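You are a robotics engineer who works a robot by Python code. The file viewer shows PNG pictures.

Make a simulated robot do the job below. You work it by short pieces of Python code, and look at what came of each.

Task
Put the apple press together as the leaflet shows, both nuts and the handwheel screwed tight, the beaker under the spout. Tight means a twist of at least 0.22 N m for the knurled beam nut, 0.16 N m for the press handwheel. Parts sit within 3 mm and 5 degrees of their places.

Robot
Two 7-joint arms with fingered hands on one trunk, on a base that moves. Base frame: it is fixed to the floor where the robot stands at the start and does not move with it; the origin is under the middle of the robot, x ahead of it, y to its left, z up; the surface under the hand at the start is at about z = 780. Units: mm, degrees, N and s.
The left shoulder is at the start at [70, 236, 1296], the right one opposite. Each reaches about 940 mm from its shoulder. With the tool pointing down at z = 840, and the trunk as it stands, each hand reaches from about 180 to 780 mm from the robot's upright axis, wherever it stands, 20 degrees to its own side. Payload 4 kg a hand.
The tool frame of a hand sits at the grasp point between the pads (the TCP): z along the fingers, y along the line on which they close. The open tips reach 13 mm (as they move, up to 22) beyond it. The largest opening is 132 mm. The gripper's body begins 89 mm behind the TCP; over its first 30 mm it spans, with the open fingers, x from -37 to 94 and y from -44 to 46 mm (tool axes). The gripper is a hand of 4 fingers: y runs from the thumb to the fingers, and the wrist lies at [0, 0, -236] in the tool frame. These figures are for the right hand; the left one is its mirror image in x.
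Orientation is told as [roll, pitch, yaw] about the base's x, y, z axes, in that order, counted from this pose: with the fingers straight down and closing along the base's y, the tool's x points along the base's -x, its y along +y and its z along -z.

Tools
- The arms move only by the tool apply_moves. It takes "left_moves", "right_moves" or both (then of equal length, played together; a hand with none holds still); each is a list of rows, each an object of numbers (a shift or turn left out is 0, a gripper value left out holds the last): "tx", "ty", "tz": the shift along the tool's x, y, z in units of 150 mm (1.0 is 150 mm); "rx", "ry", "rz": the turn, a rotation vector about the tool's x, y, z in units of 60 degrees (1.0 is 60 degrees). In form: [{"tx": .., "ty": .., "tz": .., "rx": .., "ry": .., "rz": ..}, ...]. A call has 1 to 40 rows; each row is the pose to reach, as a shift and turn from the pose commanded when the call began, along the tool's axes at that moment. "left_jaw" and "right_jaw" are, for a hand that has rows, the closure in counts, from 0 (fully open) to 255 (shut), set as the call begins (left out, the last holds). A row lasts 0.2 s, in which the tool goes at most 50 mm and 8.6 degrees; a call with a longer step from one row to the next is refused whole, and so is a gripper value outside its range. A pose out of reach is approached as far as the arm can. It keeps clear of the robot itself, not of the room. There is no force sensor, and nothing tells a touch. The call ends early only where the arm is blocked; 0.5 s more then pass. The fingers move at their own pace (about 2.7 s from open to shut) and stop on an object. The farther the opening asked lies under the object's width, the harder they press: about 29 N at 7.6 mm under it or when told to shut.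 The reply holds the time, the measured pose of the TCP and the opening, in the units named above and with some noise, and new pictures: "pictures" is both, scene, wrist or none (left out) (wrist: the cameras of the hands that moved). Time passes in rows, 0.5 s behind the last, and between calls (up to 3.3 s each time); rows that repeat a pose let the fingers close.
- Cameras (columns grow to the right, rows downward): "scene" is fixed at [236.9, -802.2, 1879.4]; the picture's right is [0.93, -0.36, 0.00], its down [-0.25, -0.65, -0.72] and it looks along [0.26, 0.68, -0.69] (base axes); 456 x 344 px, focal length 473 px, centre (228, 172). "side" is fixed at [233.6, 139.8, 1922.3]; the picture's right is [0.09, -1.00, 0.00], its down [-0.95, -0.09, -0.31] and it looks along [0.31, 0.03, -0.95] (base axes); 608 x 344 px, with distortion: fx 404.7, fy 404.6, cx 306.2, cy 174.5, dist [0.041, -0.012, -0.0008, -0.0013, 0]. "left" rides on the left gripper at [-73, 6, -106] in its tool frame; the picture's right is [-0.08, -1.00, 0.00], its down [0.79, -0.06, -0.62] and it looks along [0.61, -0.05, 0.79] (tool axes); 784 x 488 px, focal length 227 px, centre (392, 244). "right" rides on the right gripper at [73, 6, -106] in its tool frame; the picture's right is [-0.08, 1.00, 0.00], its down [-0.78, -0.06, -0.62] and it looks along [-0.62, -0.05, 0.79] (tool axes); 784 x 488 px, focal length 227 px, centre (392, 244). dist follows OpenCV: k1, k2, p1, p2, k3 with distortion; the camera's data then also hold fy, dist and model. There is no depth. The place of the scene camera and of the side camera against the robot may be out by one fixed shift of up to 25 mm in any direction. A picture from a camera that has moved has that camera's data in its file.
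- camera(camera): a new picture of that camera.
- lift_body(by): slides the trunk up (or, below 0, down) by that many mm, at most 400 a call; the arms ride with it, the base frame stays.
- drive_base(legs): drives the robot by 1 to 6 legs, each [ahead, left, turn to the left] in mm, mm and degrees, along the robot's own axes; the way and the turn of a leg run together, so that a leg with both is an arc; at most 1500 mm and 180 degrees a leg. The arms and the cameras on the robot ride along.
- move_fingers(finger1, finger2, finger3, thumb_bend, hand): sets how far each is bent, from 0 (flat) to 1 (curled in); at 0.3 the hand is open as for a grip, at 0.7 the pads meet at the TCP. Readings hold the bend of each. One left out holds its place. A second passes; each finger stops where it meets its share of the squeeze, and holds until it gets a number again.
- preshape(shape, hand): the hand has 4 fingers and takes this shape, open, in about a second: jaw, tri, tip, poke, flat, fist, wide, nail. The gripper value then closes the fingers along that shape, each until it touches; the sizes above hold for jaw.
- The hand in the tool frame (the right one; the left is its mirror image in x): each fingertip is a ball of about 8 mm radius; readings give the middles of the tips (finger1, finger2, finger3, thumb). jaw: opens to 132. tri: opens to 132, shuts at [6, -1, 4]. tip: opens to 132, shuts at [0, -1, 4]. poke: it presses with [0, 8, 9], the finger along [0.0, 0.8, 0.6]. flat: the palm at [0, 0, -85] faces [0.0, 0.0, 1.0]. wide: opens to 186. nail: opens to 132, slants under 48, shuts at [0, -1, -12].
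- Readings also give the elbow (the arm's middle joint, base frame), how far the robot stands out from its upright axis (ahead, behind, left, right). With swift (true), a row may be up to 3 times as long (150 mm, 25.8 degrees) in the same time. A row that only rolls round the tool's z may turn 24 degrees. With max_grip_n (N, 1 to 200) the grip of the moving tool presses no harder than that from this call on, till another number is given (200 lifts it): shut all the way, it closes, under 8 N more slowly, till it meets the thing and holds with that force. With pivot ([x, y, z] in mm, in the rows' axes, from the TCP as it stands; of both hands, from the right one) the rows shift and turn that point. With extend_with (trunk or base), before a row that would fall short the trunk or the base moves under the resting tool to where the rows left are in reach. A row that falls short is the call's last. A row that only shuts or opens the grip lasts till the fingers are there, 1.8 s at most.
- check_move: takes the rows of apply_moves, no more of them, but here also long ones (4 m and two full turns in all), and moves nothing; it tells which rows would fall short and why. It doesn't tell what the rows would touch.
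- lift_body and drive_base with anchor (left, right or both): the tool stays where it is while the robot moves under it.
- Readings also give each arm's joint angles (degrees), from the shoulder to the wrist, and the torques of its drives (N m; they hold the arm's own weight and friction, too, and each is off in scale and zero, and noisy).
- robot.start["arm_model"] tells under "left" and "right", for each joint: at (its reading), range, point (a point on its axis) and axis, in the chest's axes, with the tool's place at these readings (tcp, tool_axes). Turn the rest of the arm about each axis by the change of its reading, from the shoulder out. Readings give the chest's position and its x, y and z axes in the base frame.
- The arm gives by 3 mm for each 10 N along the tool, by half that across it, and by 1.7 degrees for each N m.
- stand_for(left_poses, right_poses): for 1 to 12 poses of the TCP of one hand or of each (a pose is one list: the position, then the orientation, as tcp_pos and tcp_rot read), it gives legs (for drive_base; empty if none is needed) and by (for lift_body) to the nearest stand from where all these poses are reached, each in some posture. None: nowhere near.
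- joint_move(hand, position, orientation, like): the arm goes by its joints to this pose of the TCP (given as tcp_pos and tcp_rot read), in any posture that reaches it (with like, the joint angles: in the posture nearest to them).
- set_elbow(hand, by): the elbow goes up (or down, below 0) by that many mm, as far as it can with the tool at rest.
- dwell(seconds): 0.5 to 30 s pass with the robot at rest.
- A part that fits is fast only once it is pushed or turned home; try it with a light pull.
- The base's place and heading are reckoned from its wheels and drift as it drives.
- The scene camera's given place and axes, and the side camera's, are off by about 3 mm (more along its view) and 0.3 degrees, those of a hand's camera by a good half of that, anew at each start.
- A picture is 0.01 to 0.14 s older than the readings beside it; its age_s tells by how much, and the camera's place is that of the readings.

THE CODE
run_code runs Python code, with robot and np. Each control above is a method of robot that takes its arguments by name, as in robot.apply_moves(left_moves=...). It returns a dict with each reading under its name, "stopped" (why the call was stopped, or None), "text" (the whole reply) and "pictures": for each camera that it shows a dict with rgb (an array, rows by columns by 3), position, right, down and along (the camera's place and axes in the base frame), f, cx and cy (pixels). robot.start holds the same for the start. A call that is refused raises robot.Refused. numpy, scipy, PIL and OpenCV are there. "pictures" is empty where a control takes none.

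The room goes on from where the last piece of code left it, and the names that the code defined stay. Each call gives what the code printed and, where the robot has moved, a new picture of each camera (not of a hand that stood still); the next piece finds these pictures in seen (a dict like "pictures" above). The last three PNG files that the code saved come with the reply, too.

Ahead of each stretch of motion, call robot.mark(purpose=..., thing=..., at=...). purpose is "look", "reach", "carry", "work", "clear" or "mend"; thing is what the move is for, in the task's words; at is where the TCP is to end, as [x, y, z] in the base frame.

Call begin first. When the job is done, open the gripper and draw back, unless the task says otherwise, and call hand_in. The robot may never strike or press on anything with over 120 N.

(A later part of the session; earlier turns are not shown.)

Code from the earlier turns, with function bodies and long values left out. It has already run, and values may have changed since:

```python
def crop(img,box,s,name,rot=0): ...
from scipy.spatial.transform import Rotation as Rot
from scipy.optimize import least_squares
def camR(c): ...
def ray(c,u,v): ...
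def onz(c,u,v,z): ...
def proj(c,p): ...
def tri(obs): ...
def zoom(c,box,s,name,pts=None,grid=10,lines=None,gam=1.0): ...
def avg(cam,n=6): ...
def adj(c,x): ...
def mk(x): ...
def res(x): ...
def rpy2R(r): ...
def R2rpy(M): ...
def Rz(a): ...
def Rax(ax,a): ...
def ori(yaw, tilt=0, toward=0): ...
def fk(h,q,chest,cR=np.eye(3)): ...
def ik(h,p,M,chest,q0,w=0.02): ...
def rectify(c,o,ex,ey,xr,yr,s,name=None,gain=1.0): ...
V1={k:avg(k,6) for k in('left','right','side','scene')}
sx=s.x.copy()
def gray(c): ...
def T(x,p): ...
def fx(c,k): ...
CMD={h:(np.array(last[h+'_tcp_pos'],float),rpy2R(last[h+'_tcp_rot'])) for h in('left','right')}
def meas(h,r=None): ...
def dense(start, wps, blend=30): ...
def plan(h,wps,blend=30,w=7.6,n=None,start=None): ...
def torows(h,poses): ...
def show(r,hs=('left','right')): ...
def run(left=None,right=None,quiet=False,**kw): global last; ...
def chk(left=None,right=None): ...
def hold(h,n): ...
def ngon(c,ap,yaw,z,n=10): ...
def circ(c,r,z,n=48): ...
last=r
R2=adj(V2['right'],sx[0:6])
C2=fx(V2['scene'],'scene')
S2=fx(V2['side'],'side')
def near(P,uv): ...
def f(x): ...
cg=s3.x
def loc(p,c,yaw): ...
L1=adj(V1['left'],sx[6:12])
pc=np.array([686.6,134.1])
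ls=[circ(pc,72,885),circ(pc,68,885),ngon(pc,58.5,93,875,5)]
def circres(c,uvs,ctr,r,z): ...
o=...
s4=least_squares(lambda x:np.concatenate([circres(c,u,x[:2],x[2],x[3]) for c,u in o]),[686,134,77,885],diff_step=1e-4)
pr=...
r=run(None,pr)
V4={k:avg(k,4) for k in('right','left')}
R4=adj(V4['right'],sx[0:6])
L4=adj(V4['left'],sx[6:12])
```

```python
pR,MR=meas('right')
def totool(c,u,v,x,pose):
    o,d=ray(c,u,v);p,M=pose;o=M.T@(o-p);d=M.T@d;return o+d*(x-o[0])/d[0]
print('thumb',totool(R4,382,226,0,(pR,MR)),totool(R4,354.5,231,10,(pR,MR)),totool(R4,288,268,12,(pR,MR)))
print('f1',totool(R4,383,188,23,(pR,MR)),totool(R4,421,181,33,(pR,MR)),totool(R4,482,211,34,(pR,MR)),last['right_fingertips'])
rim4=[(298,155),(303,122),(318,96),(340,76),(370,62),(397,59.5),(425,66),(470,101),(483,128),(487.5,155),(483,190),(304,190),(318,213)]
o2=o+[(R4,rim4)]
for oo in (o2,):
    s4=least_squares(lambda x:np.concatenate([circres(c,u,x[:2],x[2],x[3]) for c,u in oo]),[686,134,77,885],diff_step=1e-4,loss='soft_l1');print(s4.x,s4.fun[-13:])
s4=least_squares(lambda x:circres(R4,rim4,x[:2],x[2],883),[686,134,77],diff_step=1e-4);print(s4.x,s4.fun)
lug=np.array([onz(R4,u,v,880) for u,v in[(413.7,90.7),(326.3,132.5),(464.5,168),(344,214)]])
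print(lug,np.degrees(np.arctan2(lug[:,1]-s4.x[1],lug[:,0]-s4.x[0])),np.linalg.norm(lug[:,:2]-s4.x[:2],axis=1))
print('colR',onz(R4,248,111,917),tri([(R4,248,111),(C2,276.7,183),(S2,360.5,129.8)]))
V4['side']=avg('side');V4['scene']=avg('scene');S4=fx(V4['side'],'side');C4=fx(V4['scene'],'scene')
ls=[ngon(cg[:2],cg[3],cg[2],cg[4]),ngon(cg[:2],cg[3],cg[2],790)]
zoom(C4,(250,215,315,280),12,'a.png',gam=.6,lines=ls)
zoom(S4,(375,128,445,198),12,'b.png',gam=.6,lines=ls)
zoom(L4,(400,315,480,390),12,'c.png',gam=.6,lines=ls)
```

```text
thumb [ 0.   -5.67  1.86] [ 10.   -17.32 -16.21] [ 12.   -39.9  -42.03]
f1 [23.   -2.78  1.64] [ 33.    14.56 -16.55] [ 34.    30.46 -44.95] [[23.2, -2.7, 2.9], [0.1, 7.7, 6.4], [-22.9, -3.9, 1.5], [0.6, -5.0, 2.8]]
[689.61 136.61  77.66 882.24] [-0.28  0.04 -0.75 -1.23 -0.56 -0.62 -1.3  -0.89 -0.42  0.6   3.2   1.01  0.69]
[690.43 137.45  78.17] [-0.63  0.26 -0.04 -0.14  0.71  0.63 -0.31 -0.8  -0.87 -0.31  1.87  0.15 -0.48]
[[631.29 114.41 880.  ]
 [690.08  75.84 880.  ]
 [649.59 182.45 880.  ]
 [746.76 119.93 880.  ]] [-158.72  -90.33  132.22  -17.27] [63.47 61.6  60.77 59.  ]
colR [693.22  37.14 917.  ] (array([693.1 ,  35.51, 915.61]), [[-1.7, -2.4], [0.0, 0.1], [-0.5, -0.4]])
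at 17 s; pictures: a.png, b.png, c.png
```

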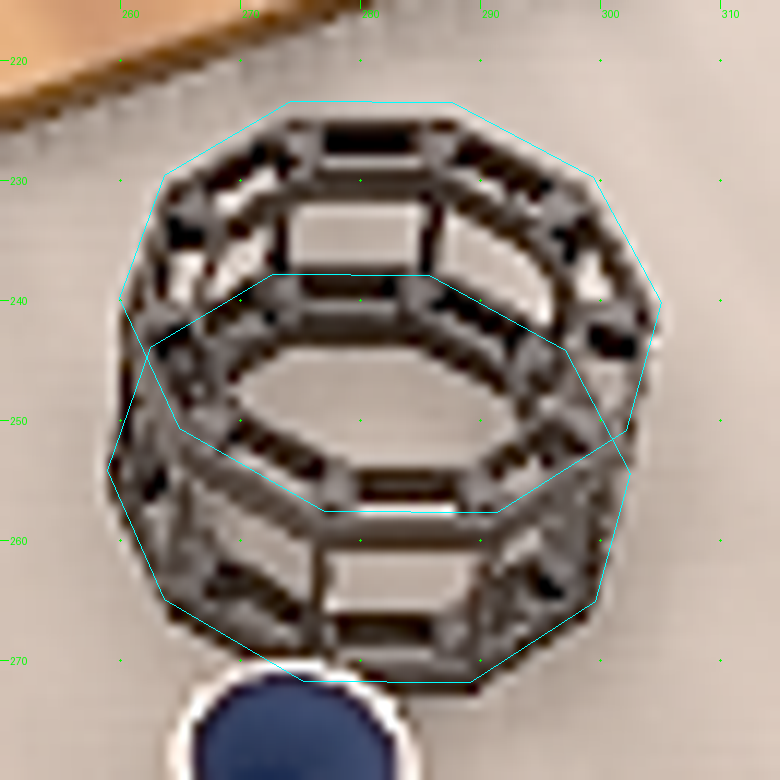

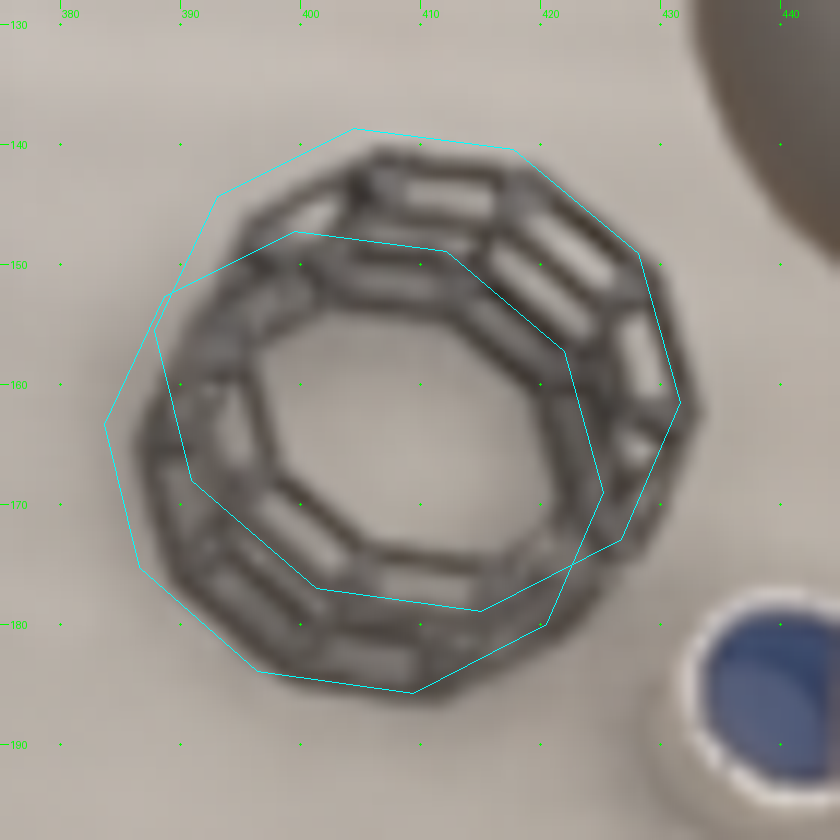

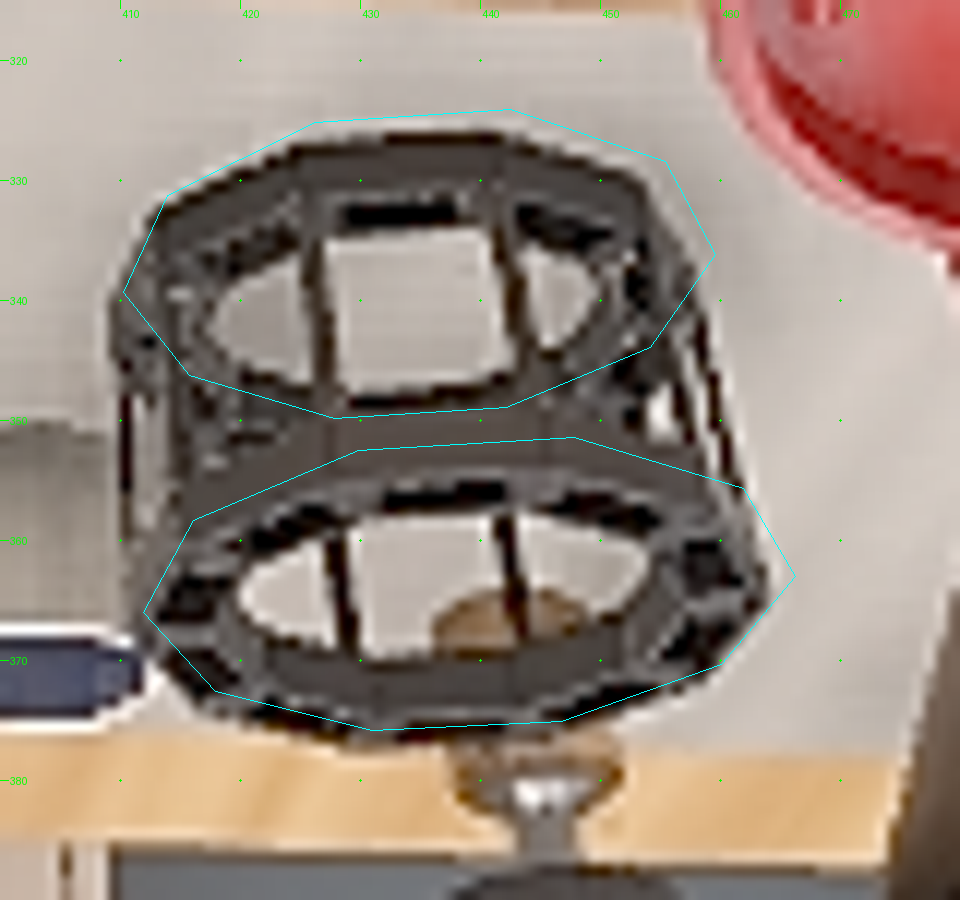

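```python
robot.mark(purpose="mend",thing="the basket cage (grip it anew, deeper)",at=[643,-117,843])
pr=plan('right',[([689,134,1080],ori(36)),([650,-80,1075],ori(18)),([644,-117,895],ori(14))],blend=35)
r=run(None,pr,right_jaw=0,max_grip_n=200)
V5={k:avg(k,4) for k in('right',)}
R5=adj(V5['right'],sx[0:6])
zoom(R5,(270,40,520,260),5,'a.png',gam=.7,lines=[ngon([642,-117],57.9,-4,854.5)])
```

```text
t 21.0 stopped None
right [ 642.9 -114.6  893.9] [0.0, 0.0, 14.2] err [-1.1  2.4 -1.1] [0.  0.  0.2] w 131.6 [0.3, 0.3, 0.3, 0.3]
   q [101.5, 35.0, -124.3, 93.3, -61.9, 7.7, 43.3] tq [17.38, -1.71, 7.39, -0.97, 0.02, 0.02, 0.27]
at 21 s; pictures: scene, right, side, a.png
```

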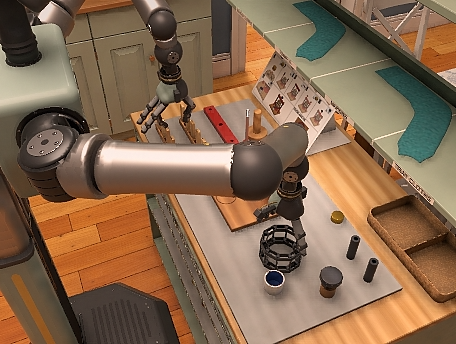

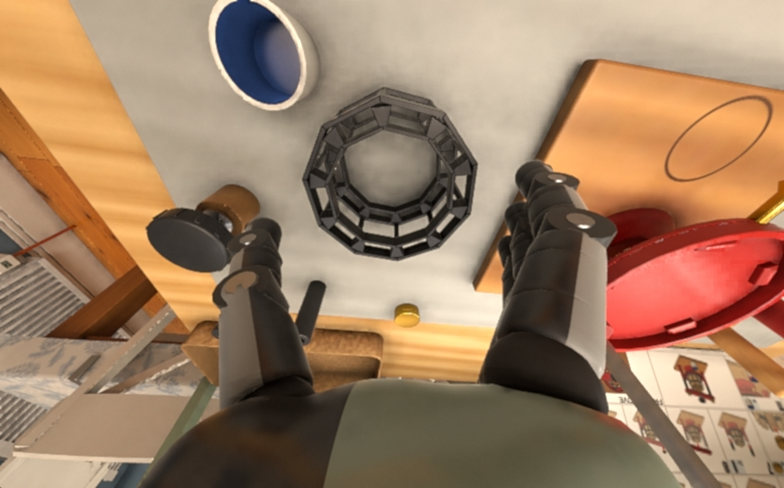

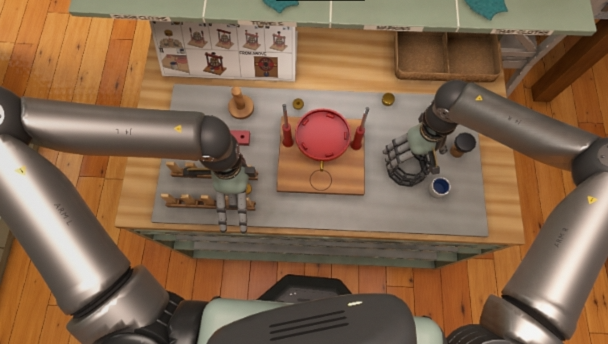

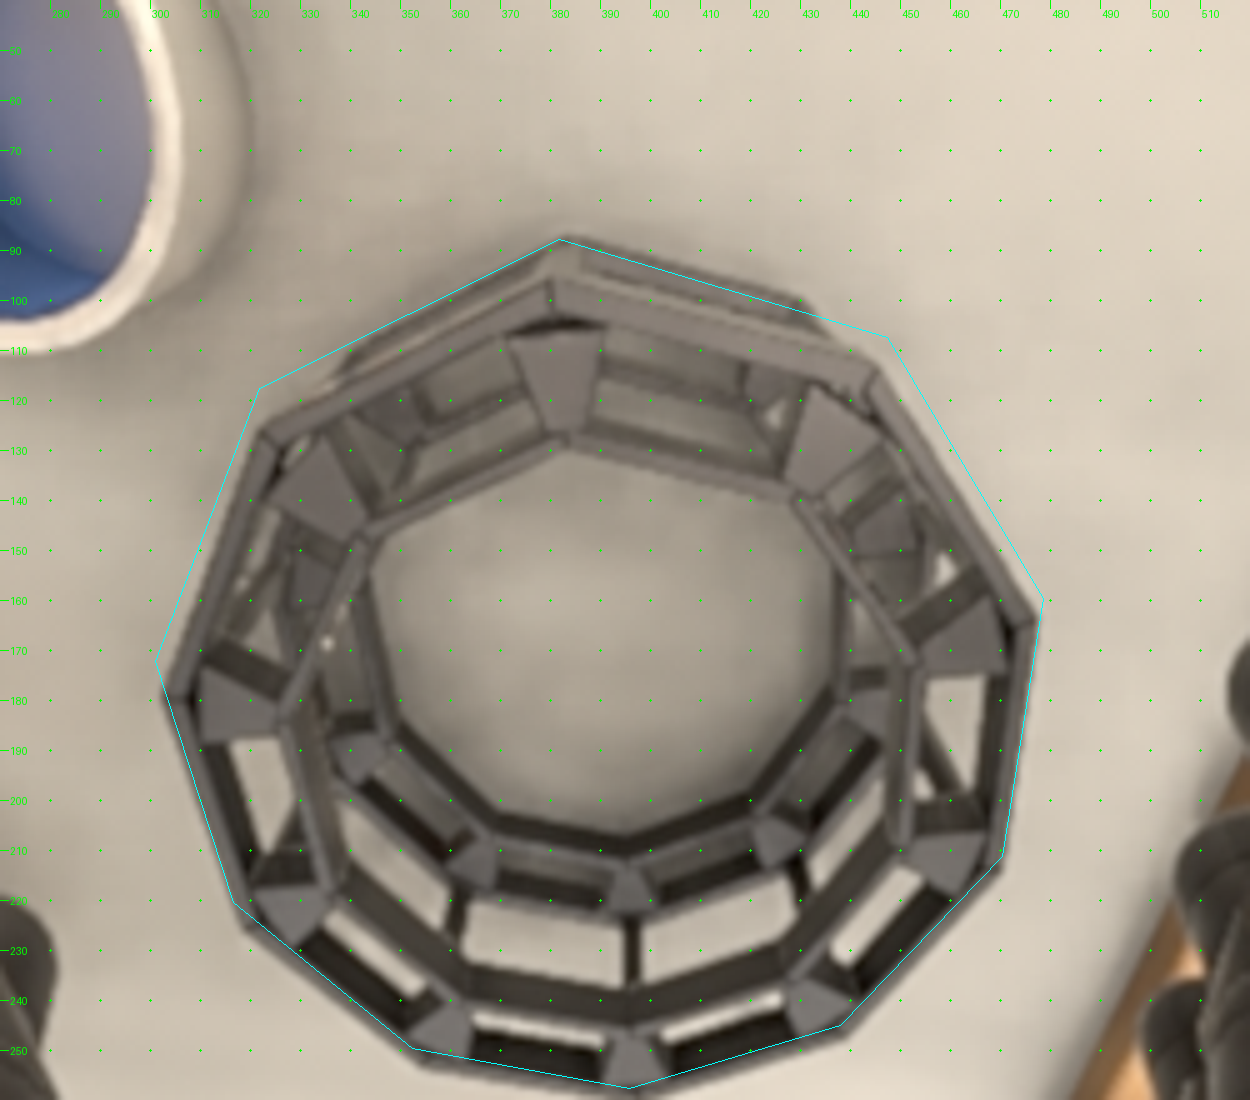

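```python
ov=[(379.5,95.5),(446,113.3),(478,163),(470.5,214),(439,247.5),(396,260),(353,252.5),(318.5,225),(302.5,178),(321.5,124)]
def fitcage(c,ov,x0,ap=57.9):
    f=lambda x:np.concatenate([near(proj(c,ngon(x[:2],ap,x[2],x[3])[:-1]),np.array(u)) for u in ov])
    s_=least_squares(f,x0);return s_.x,s_.fun
x,fr=fitcage(R5,ov,[646,-116,-4,854]);print(x,fr)
e=meas('right')[0]-CMD['right'][0]
yw=x[2]+18
tg=np.r_[x[:2],842]+Rz(yw)@[0,1,0]-np.array([-1.5,1.2,0])
print(tg,yw)
r=run(None,plan('right',[(np.r_[tg[:2],872],ori(yw),20),(tg,ori(yw),14)],blend=10))
r=run(None,hold('right',4),right_jaw=255)
print(r['right_fingertips'])
```

```text
[ 644.97 -116.53   -3.23  854.64] [ 0.9  -0.72 -0.4  -0.53 -0.53  0.34 -0.41 -0.05 -0.47 -0.02  0.7   0.43  0.74  0.4  -0.43 -0.2  -0.45 -0.03  0.31  0.68]
[ 646.22 -116.76  842.  ] 14.768335011836735
t 22.5 stopped None
right [ 646.6 -118.9  842.5] [-0.1, 0.1, 14.6] err [ 0.38 -2.14  0.5 ] [-0.12  0.07 -0.17] w 131.6 [0.3, 0.3, 0.3, 0.3]
   q [95.2, 33.2, -125.3, 88.2, -57.7, 5.1, 40.5] tq [17.57, -1.6, 6.76, 0.23, 0.19, 0.08, 0.26]
t 24.4 stopped None
right [ 645.1 -117.3  842.7] [0.0, 0.0, 14.6] err [-1.12 -0.54  0.7 ] [ 0.    0.   -0.17] w 108.1 [0.37, 0.37, 0.4, 0.37]
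   q [95.2, 33.2, -125.2, 88.2, -57.6, 5.1, 40.6] tq [18.15, -1.23, 6.98, -0.49, 0.08, 0.12, 0.24]
[[23.2, 62.4, 5.5], [0.0, 62.8, 4.7], [-22.7, 58.4, 5.6], [-0.3, -60.5, 3.8]]
at 24 s; pictures: scene, right, side
```

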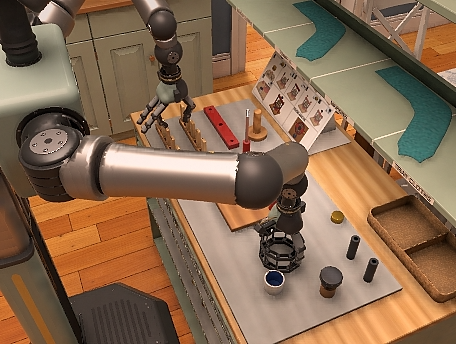

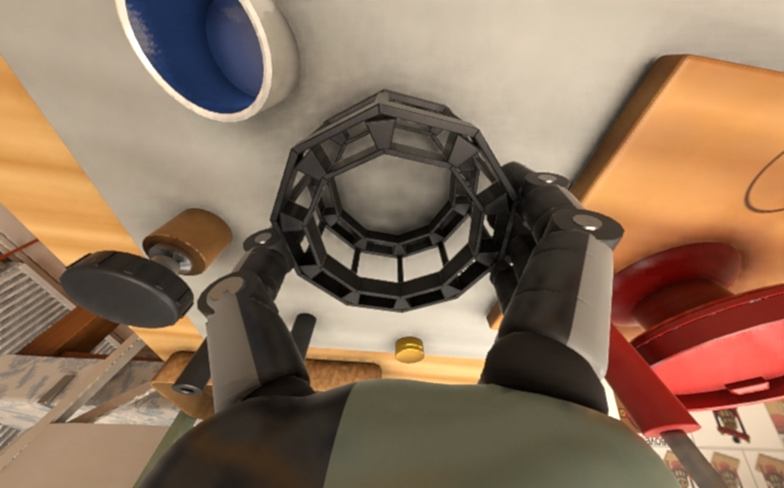

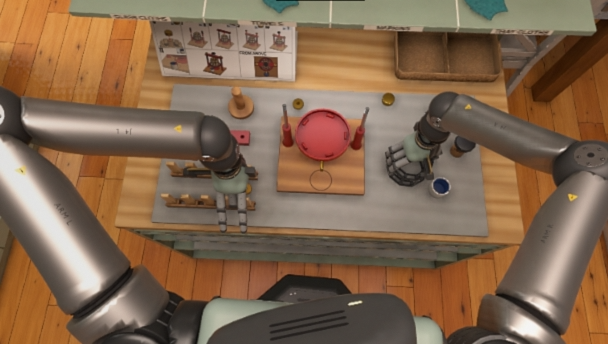

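```python
robot.mark(purpose="carry",thing="the basket cage onto the tray",at=[688,135,925])
p0,M0=CMD['right']
r=run(None,plan('right',[(p0+[0,0,20],M0,9),(p0+[0,0,70],M0,20)]))
print(r['right_fingertips'])
```

```text
t 26.0 stopped None
right [ 645.  -114.9  911.5] [0.0, 0.0, 14.6] err [-1.22  1.86 -0.5 ] [ 0.    0.   -0.17] w 107.6 [0.37, 0.37, 0.4, 0.38]
   q [102.9, 35.6, -123.1, 93.7, -63.8, 8.6, 42.6] tq [17.92, -2.41, 7.45, -0.56, 0.16, 0.26, 0.11]
[[23.2, 62.4, 5.5], [0.0, 62.8, 4.7], [-22.7, 58.4, 5.6], [-0.3, -60.5, 3.8]]
at 26 s; pictures: scene, right, side
```

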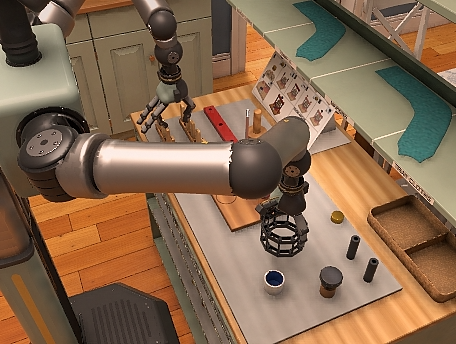

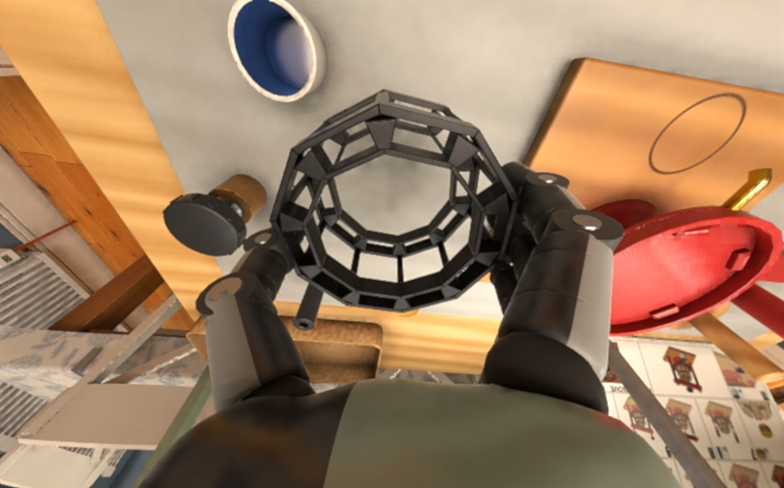

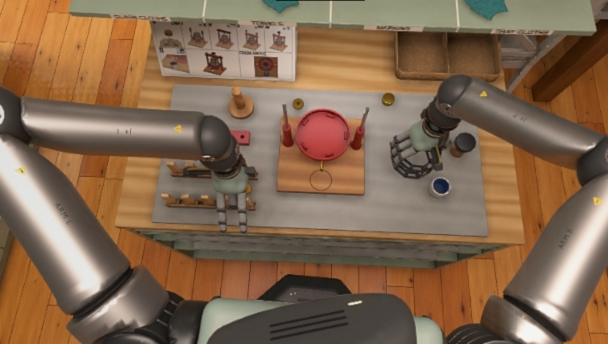

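```python
Rh=adj(avg('right',4),sx[0:6]);poseh=meas('right')
pr=plan('right',[([655,-100,1118],ori(20),34),([689.5,134,1118],ori(39),34),([689.5,134.5,945],ori(39),28)],blend=45)
r=run(None,pr)
V6={k:avg(k,6) for k in('right','left','side','scene')}
R6=adj(V6['right'],sx[0:6]);L6=adj(V6['left'],sx[6:12])
zoom(R6,(260,50,540,330),4.5,'a.png',grid=10,gam=.7)
zoom(Rh,(260,50,540,330),4.5,'b.png',grid=10,gam=.7)
```

```text
t 30.9 stopped None
right [689.4 135.3 943. ] [0.0, 0.0, 39.1] err [-0.1  0.8 -2. ] [0.  0.  0.1] w 107.4 [0.37, 0.37, 0.4, 0.38]
   q [103.8, -3.2, -124.3, 67.6, -61.6, 25.4, 34.2] tq [21.01, 1.12, 6.35, -3.04, 0.03, 0.1, 0.23]
at 31 s; pictures: scene, right, side, a.png, b.png
```

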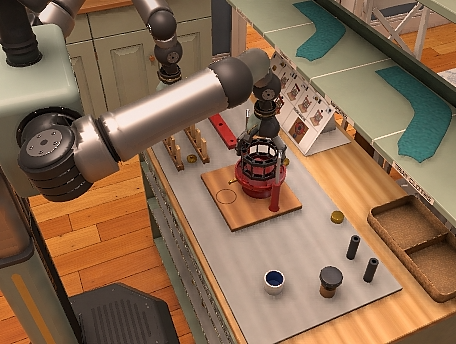

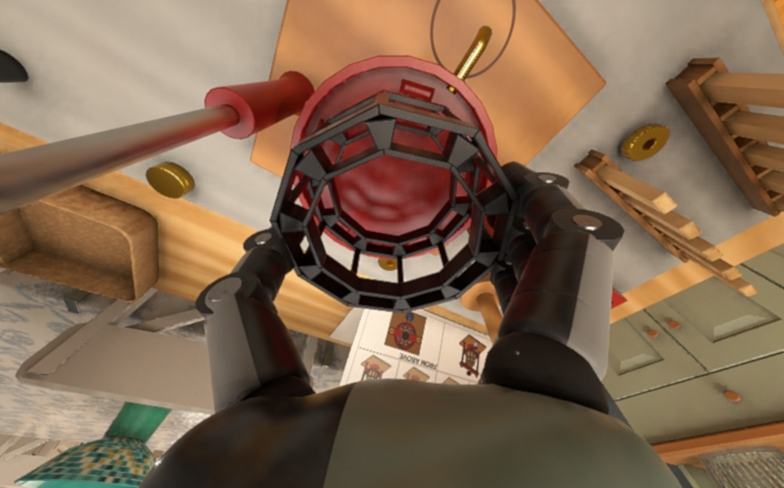

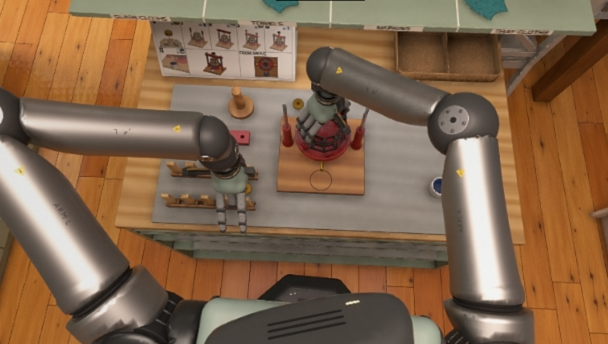

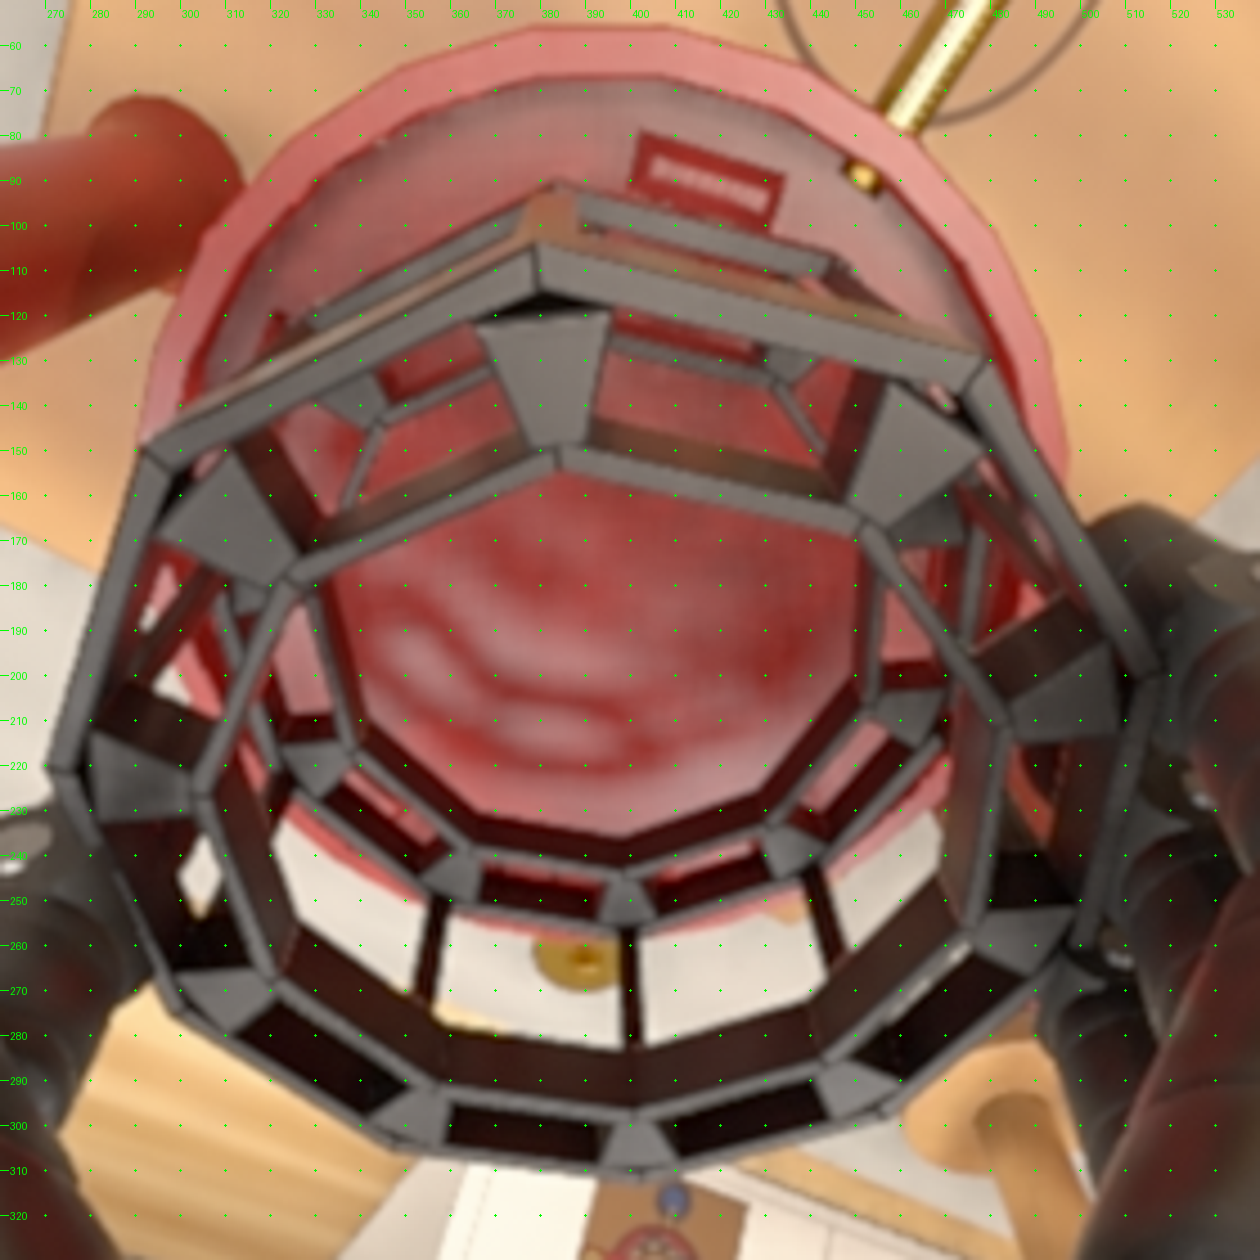

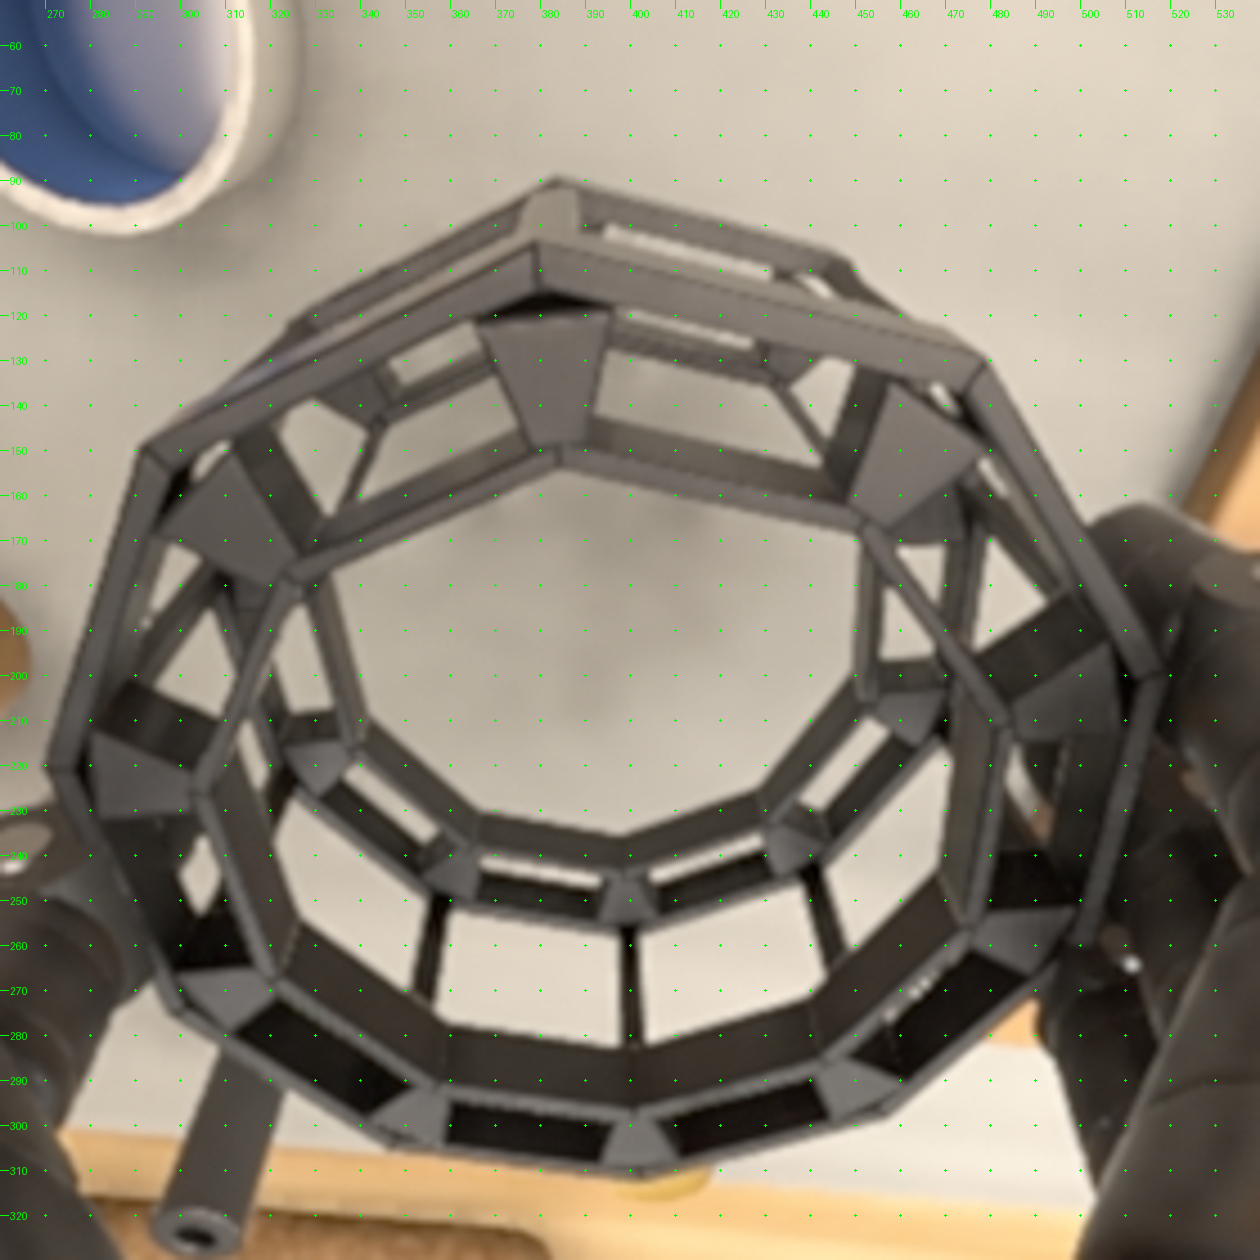

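```python
ov=[(378.5,105),(479,130),(518.5,199),(502,260),(457.5,297.5),(402,312),(346,304.5),(298.5,275),(270,220.5),(291,149)]
bi=[(398.5,235.7),(365.5,230),(341,209),(428.5,225),(449.5,201)];bo=[(383.5,89.5),(448,107)]
def cagepts(x,ap,dz):
    return ngon([0,0],ap,0,dz)[:-1]@(Rot.from_rotvec(np.radians([x[4],x[5],0])).as_matrix()@Rz(x[3])).T+x[:3]
def f(x): return np.concatenate([near(proj(R6,cagepts(x,57.9,0)),np.array(u)) for u in ov]+[near(proj(R6,cagepts(x,41.6,-x[6])),np.array(u)) for u in bi]+[near(proj(R6,cagepts(x,57.9,-x[6])),np.array(u)) for u in bo])
s5=least_squares(f,[689,135,955,21,0,0,64]);print(s5.x,s5.fun,'foot',cagepts(s5.x,57.9,-s5.x[6]).mean(0))
rim6=[(291,148),(294,126),(305,101),(324,80),(348,65),(377,56),(408,56),(440,64),(480,101),(493,126),(497.5,152),(324,238),(340,246),(380,256.5),(410,257.5),(450,244),(468,228)]
for rr in (77,78):
    s6=least_squares(lambda x:circres(R6,rim6,x[:2],rr,x[2]),[689,136,883],diff_step=1e-4);print(rr,s6.x,s6.fun)
    s6=least_squares(lambda x:circres(R4,rim4,x[:2],rr,x[2]),[689,136,883],diff_step=1e-4);print(rr,s6.x)
lg=[(413.7,90.7),(326.3,132.5),(464.5,168),(344,214)];an=np.radians([198,270,126,-18])
for z in(876,879,882):
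    P=np.array([onz(R4,u,v,z)[:2] for u,v in lg])
    s7=least_squares(lambda x:(P-x[:2]-x[2]*np.c_[np.cos(an+x[3]),np.sin(an+x[3])]).ravel(),[688,136,62,0.05]);print(z,s7.x[:3],np.degrees(s7.x[3]),s7.fun, onz(R4,*lg[0],z),onz(R6,417,90.5,z))
```

```text
[688.13 134.56 957.58  22.08  -0.4    0.06  63.31] [ 0.44 -0.32 -0.41  0.4   0.49  0.13 -0.27  0.57 -0.86  0.36  0.09 -0.12  0.68  0.07 -0.71 -0.28  0.13 -0.47  0.58  0.4  -0.52  0.64  1.05  0.72  0.83  0.47
 -0.17  0.82 -0.01 -0.69  0.17 -0.78 -1.73 -1.46] foot [688.06 134.11 894.27]
77 [689.2  134.62 885.36] [-1.7  -0.16  0.78  0.32 -0.29 -0.25 -0.52  1.14 -0.59  0.28  0.07  3.05  0.48 -2.36 -0.79  0.82 -0.31]
77 [689.49 136.8  885.78]
78 [689.97 135.16 883.22] [-1.7  -0.16  0.78  0.32 -0.29 -0.25 -0.52  1.14 -0.59  0.28  0.07  3.05  0.48 -2.36 -0.79  0.82 -0.31]
78 [690.29 137.35 883.41]
876 [688.96 136.67  61.71] 2.8106700237306814 [ 0.08  0.08 -0.6   0.41 -0.24 -0.45  0.76 -0.04] [631.35 114.83 876.  ] [631.56 113.1  876.  ]
879 [688.02 136.02  60.75] 2.810670022449296 [ 0.08  0.08 -0.59  0.4  -0.23 -0.44  0.75 -0.04] [631.3  114.52 879.  ] [631.54 112.76 879.  ]
882 [687.07 135.37  59.79] 2.810670024656769 [ 0.07  0.08 -0.58  0.4  -0.23 -0.44  0.73 -0.04] [631.25 114.2  882.  ] [631.51 112.41 882.  ]
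at 31 s; pictures: none, as the robot has not moved
```

```python
p0,M0=CMD['right'];M1=Rz(-1.2)@M0
r=run(None,plan('right',[(p0+[.4,.2,-8],M1,8),(p0+[.4,.2,-23.5],M1,5)],blend=3))
V7={k:avg(k,6) for k in('right',)}
R7=adj(V7['right'],sx[0:6])
zoom(R7,(260,30,540,330),4.3,'a.png',grid=10,gam=.7)
```

```text
t 32.1 stopped None
right [690.1 135.9 925.8] [0.1, 0.1, 38.0] err [0.2 1.2 4.3] [0.02 0.14 0.2 ] w 106.5 [0.37, 0.37, 0.4, 0.38]
   q [101.5, -3.9, -124.9, 65.7, -60.9, 24.5, 34.6] tq [15.93, 0.61, 4.15, -0.71, -0.46, 0.62, 0.3]
at 32 s; pictures: scene, right, side, a.png
```

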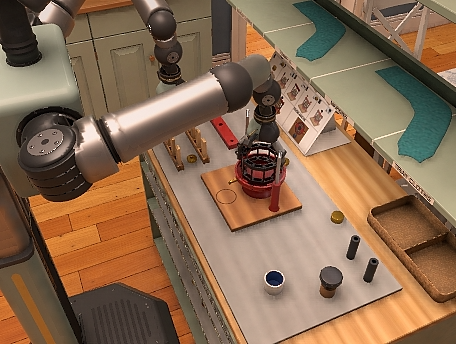

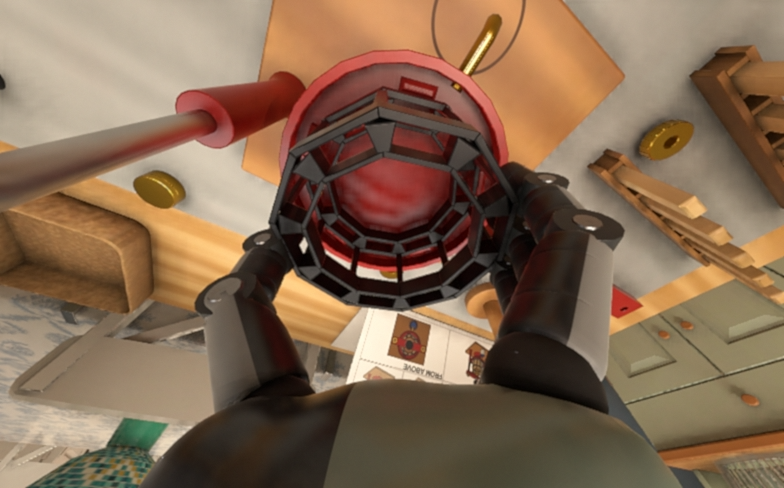

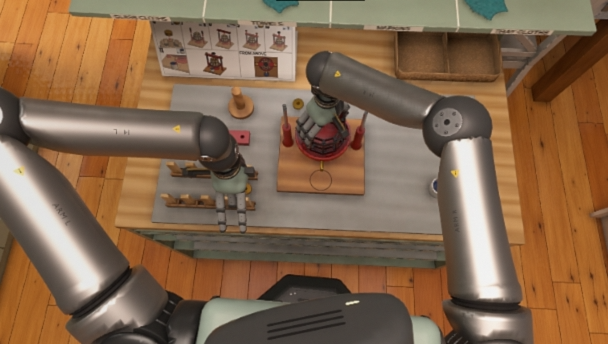

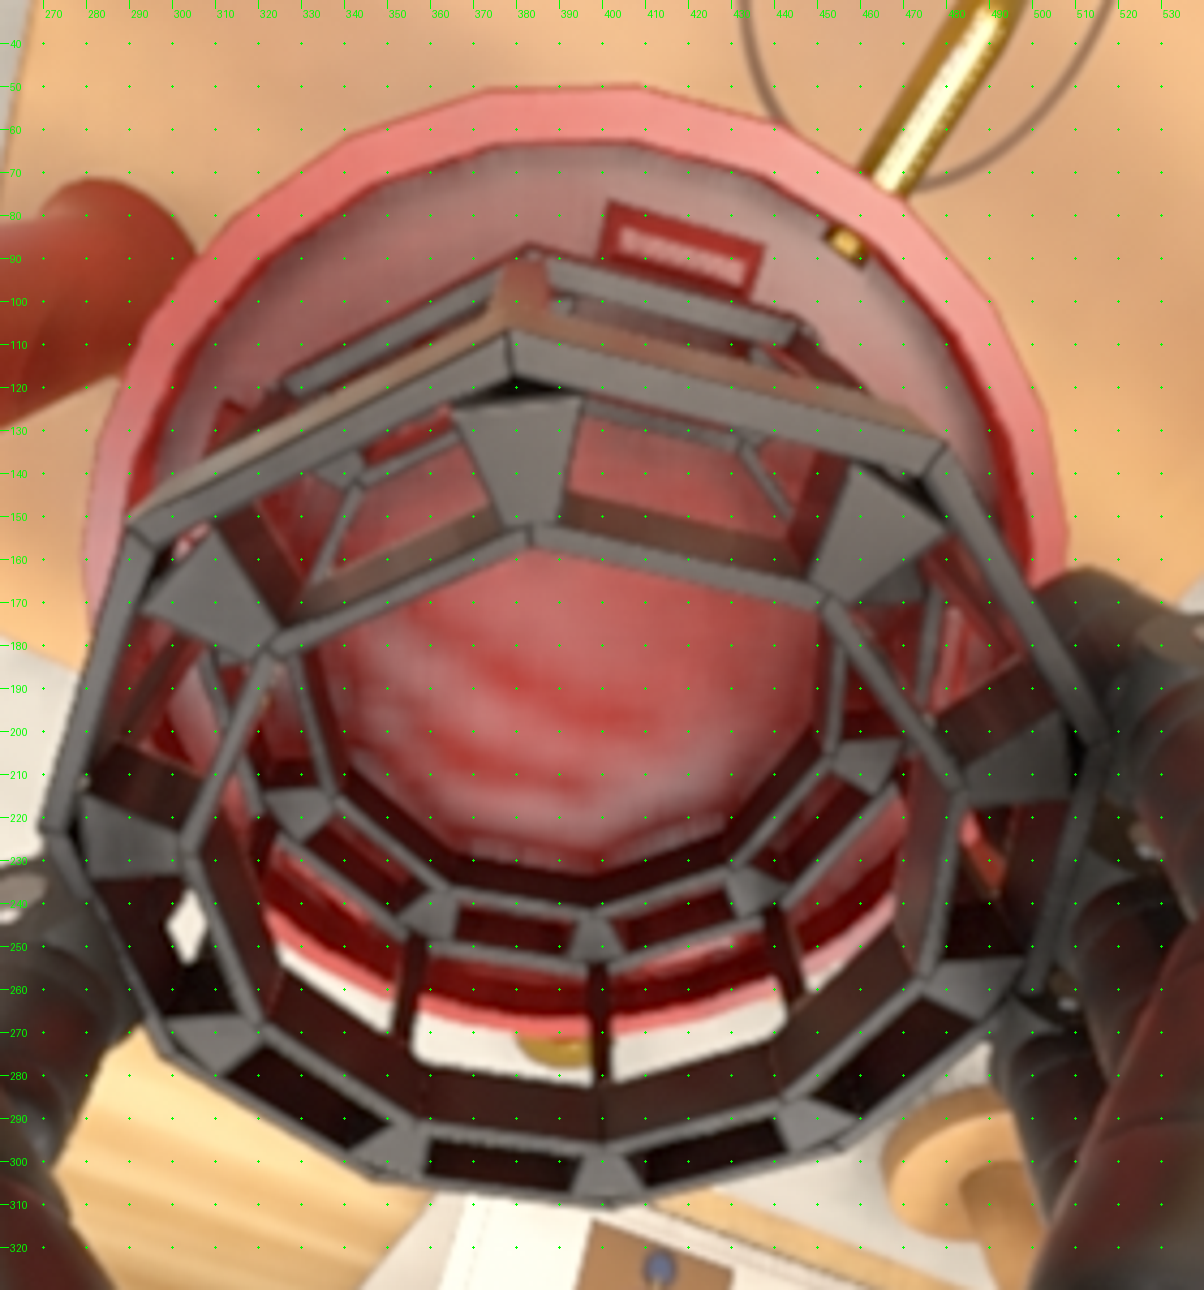

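```python
ov=[(378,107.3),(479.5,133),(518,202),(502,260.5),(456.5,297.5),(401,311),(345,304.5),(297,275.5),(268.5,223),(289,151.5)]
bi=[(397.5,233.3),(364.5,228),(340,207),(427.5,223),(449,200)];bo=[(383,86.5),(447,104)]
def f(x): return np.concatenate([near(proj(R7,cagepts(x,57.9,0)),np.array(u)) for u in ov]+[near(proj(R7,cagepts(x,41.6,-63.3)),np.array(u)) for u in bi]+[near(proj(R7,cagepts(x,57.9,-63.3)),np.array(u)) for u in bo])
s5=least_squares(f,[689,135,940,21,0,0]);print(s5.x,s5.fun,'foot',cagepts(s5.x,57.9,-63.3).mean(0),cagepts(s5.x,57.9,-63.3)[:,2])
rim7=[(279,157),(282.5,131),(294,105),(314,80.5),(341,62),(374,50.5),(409,49.7),(442,58.5),(490,100),(504,127),(508.5,155),(324,247),(345,261),(375,270),(410,270.5),(438,263),(466,243)]
s6=least_squares(lambda x:circres(R7,rim7,x[:2],78,x[2]),[689,136,883],diff_step=1e-4);print(s6.x,s6.fun)
# lug corners in three views
lc={'R4':(R4,[(400.5,80.5),(429.3,89.5),(426.8,100.5),(398,92)]),'R6':(R6,[(402,78.7),(434.5,88.7),(431,102),(399.3,92)]),'R7':(R7,[(401.5,76.5),(437.7,87.2),(434,100.5),(399,90)])}
for z in (872,876,880,884):
    for k,(c,uv) in lc.items(): print(z,k,np.array([(Rz(-201)@(onz(c,u,v,z)-[688.4,135.3,z]))[:2] for u,v in uv]).ravel())
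zoom(R7,(360,60,470,125),11,'a.png',gam=.7)
zoom(avg('left'),(440,270,520,350),12,'b.png',gam=.6)
```

```text
[689.4  136.68 939.4   20.71  -1.62   1.6 ] [ 0.21 -0.14  0.07  0.34  1.09 -0.43 -1.3   0.88 -1.11 -0.21  0.18 -0.18  1.07 -0.52 -0.08 -0.12 -0.21 -0.9   0.12  0.52 -0.51  1.19  0.94  0.96  0.44  0.89
 -0.05  1.1  -0.12 -1.19 -0.41 -0.69 -0.54 -0.73] foot [687.64 134.89 876.15] [873.75 874.04 875.14 876.62 877.92 878.55 878.25 877.15 875.67 874.37]
[688.84 136.63 881.48] [ 0.14  0.61  0.21 -0.16 -0.61 -0.08 -0.11  0.31 -0.4   0.7   0.35 -1.1   0.3   0.41  0.72  0.8  -2.12]
872 R4 [ 63.91   9.07  63.69 -12.36  56.9  -12.81  56.97   9.08]
872 R6 [ 64.5   11.07  64.43 -10.79  56.93 -11.09  57.3   10.93]
872 R7 [ 64.96   9.14  64.67 -12.52  57.98 -12.57  58.5    9.03]
876 R4 [ 64.05   9.21  63.84 -11.78  57.19 -12.22  57.25   9.23]
876 R6 [ 64.62  11.24  64.55 -10.14  57.22 -10.43  57.58  11.1 ]
876 R7 [ 65.04   9.3   64.76 -11.82  58.24 -11.87  58.75   9.19]
880 R4 [ 64.19   9.36  63.98 -11.2   57.47 -11.63  57.54   9.38]
880 R6 [64.74 11.4  64.67 -9.48 57.5  -9.76 57.86 11.27]
880 R7 [ 65.13   9.45  64.84 -11.12  58.49 -11.17  58.99   9.35]
884 R4 [ 64.33   9.51  64.13 -10.62  57.75 -11.04  57.82   9.52]
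884 R6 [64.86 11.57 64.79 -8.83 57.79 -9.1  58.13 11.44]
884 R7 [ 65.21   9.61  64.93 -10.42  58.75 -10.47  59.24   9.51]
at 32 s; pictures: a.png, b.png
```

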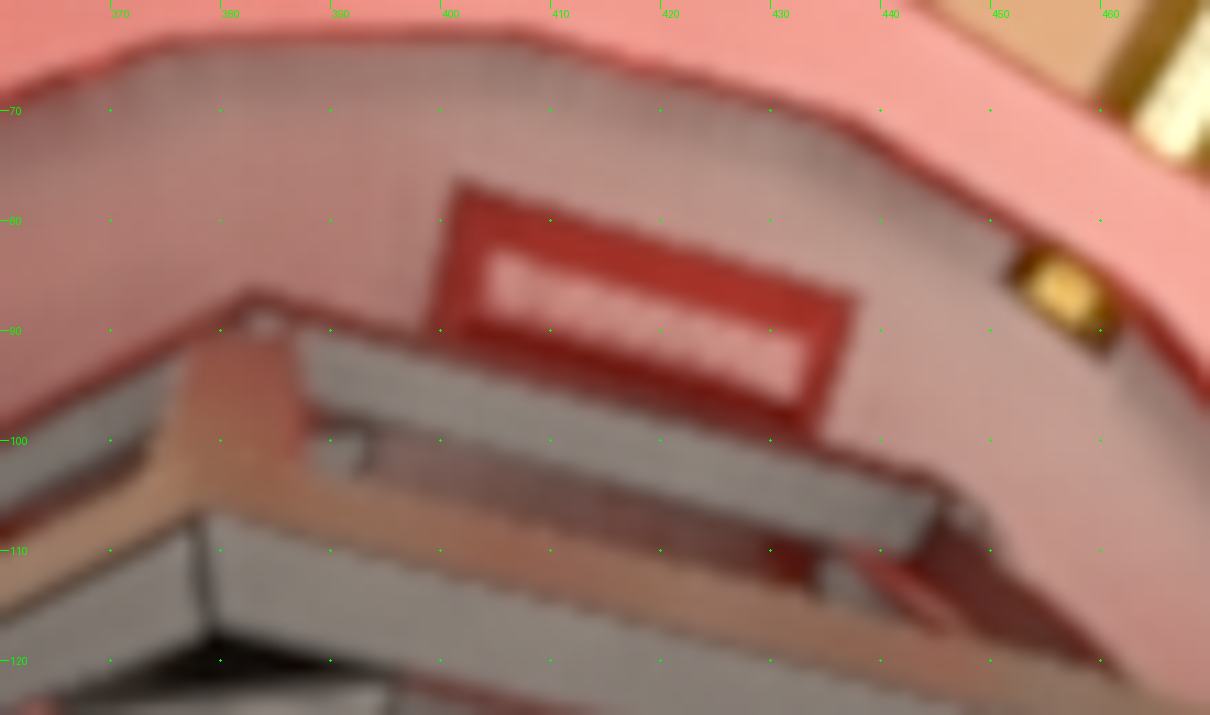

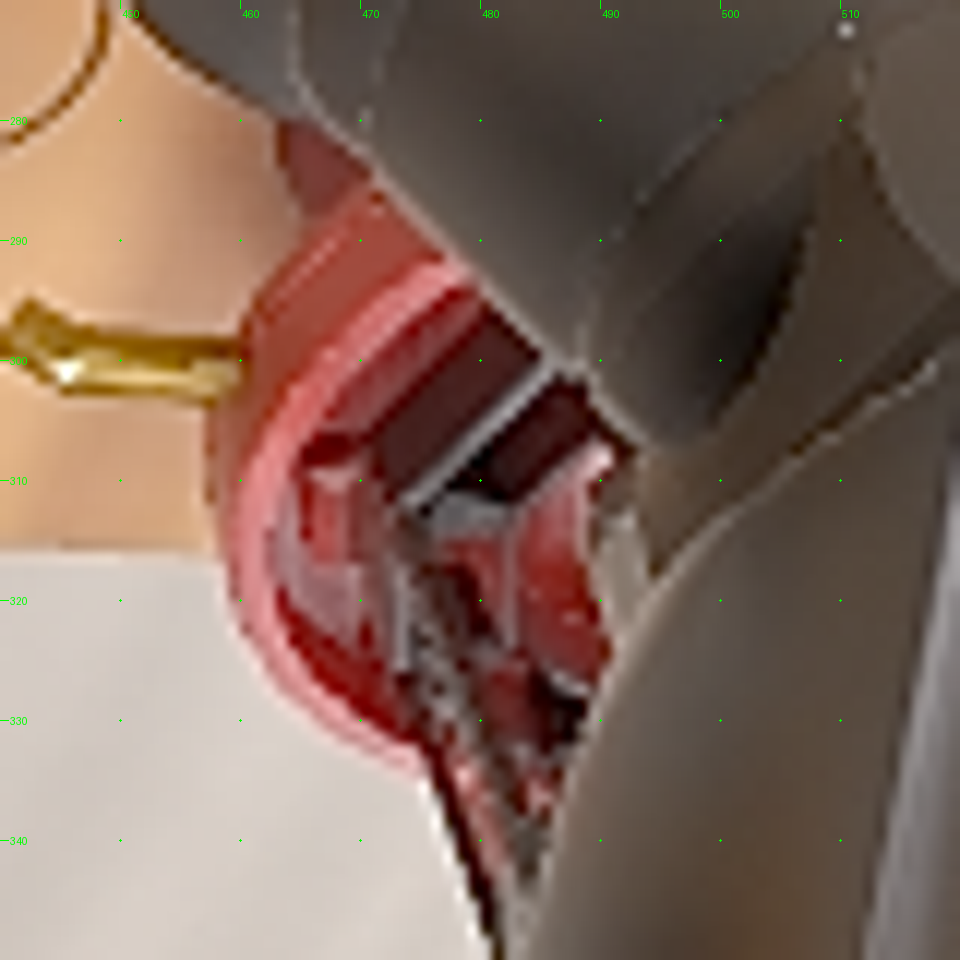

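```python
p0,M0=CMD['right']
r=run(None,[(p0+[0,.5,2],M0),(p0+[0,.8,3.5],M0),(p0+[0,.8,3.5],M0)],right_jaw=10)
V8={k:avg(k,6) for k in('right','left')}
R8=adj(V8['right'],sx[0:6])
zoom(R8,(260,30,540,330),4.3,'a.png',grid=10,gam=.7)
zoom(V8['left'],(440,270,520,350),12,'b.png',gam=.6)
```

```text
t 33.2 stopped None
right [688.6 135.4 925.1] [0.0, 0.1, 38.0] err [-1.3 -0.1  0.1] [-0.06  0.08  0.2 ] w 120.6 [0.32, 0.32, 0.33, 0.34]
   q [101.6, -3.7, -124.8, 66.2, -61.0, 24.3, 34.7] tq [18.99, 1.14, 6.63, -2.16, 0.26, 0.05, 0.4]
at 33 s; pictures: scene, right, side, a.png, b.png
```

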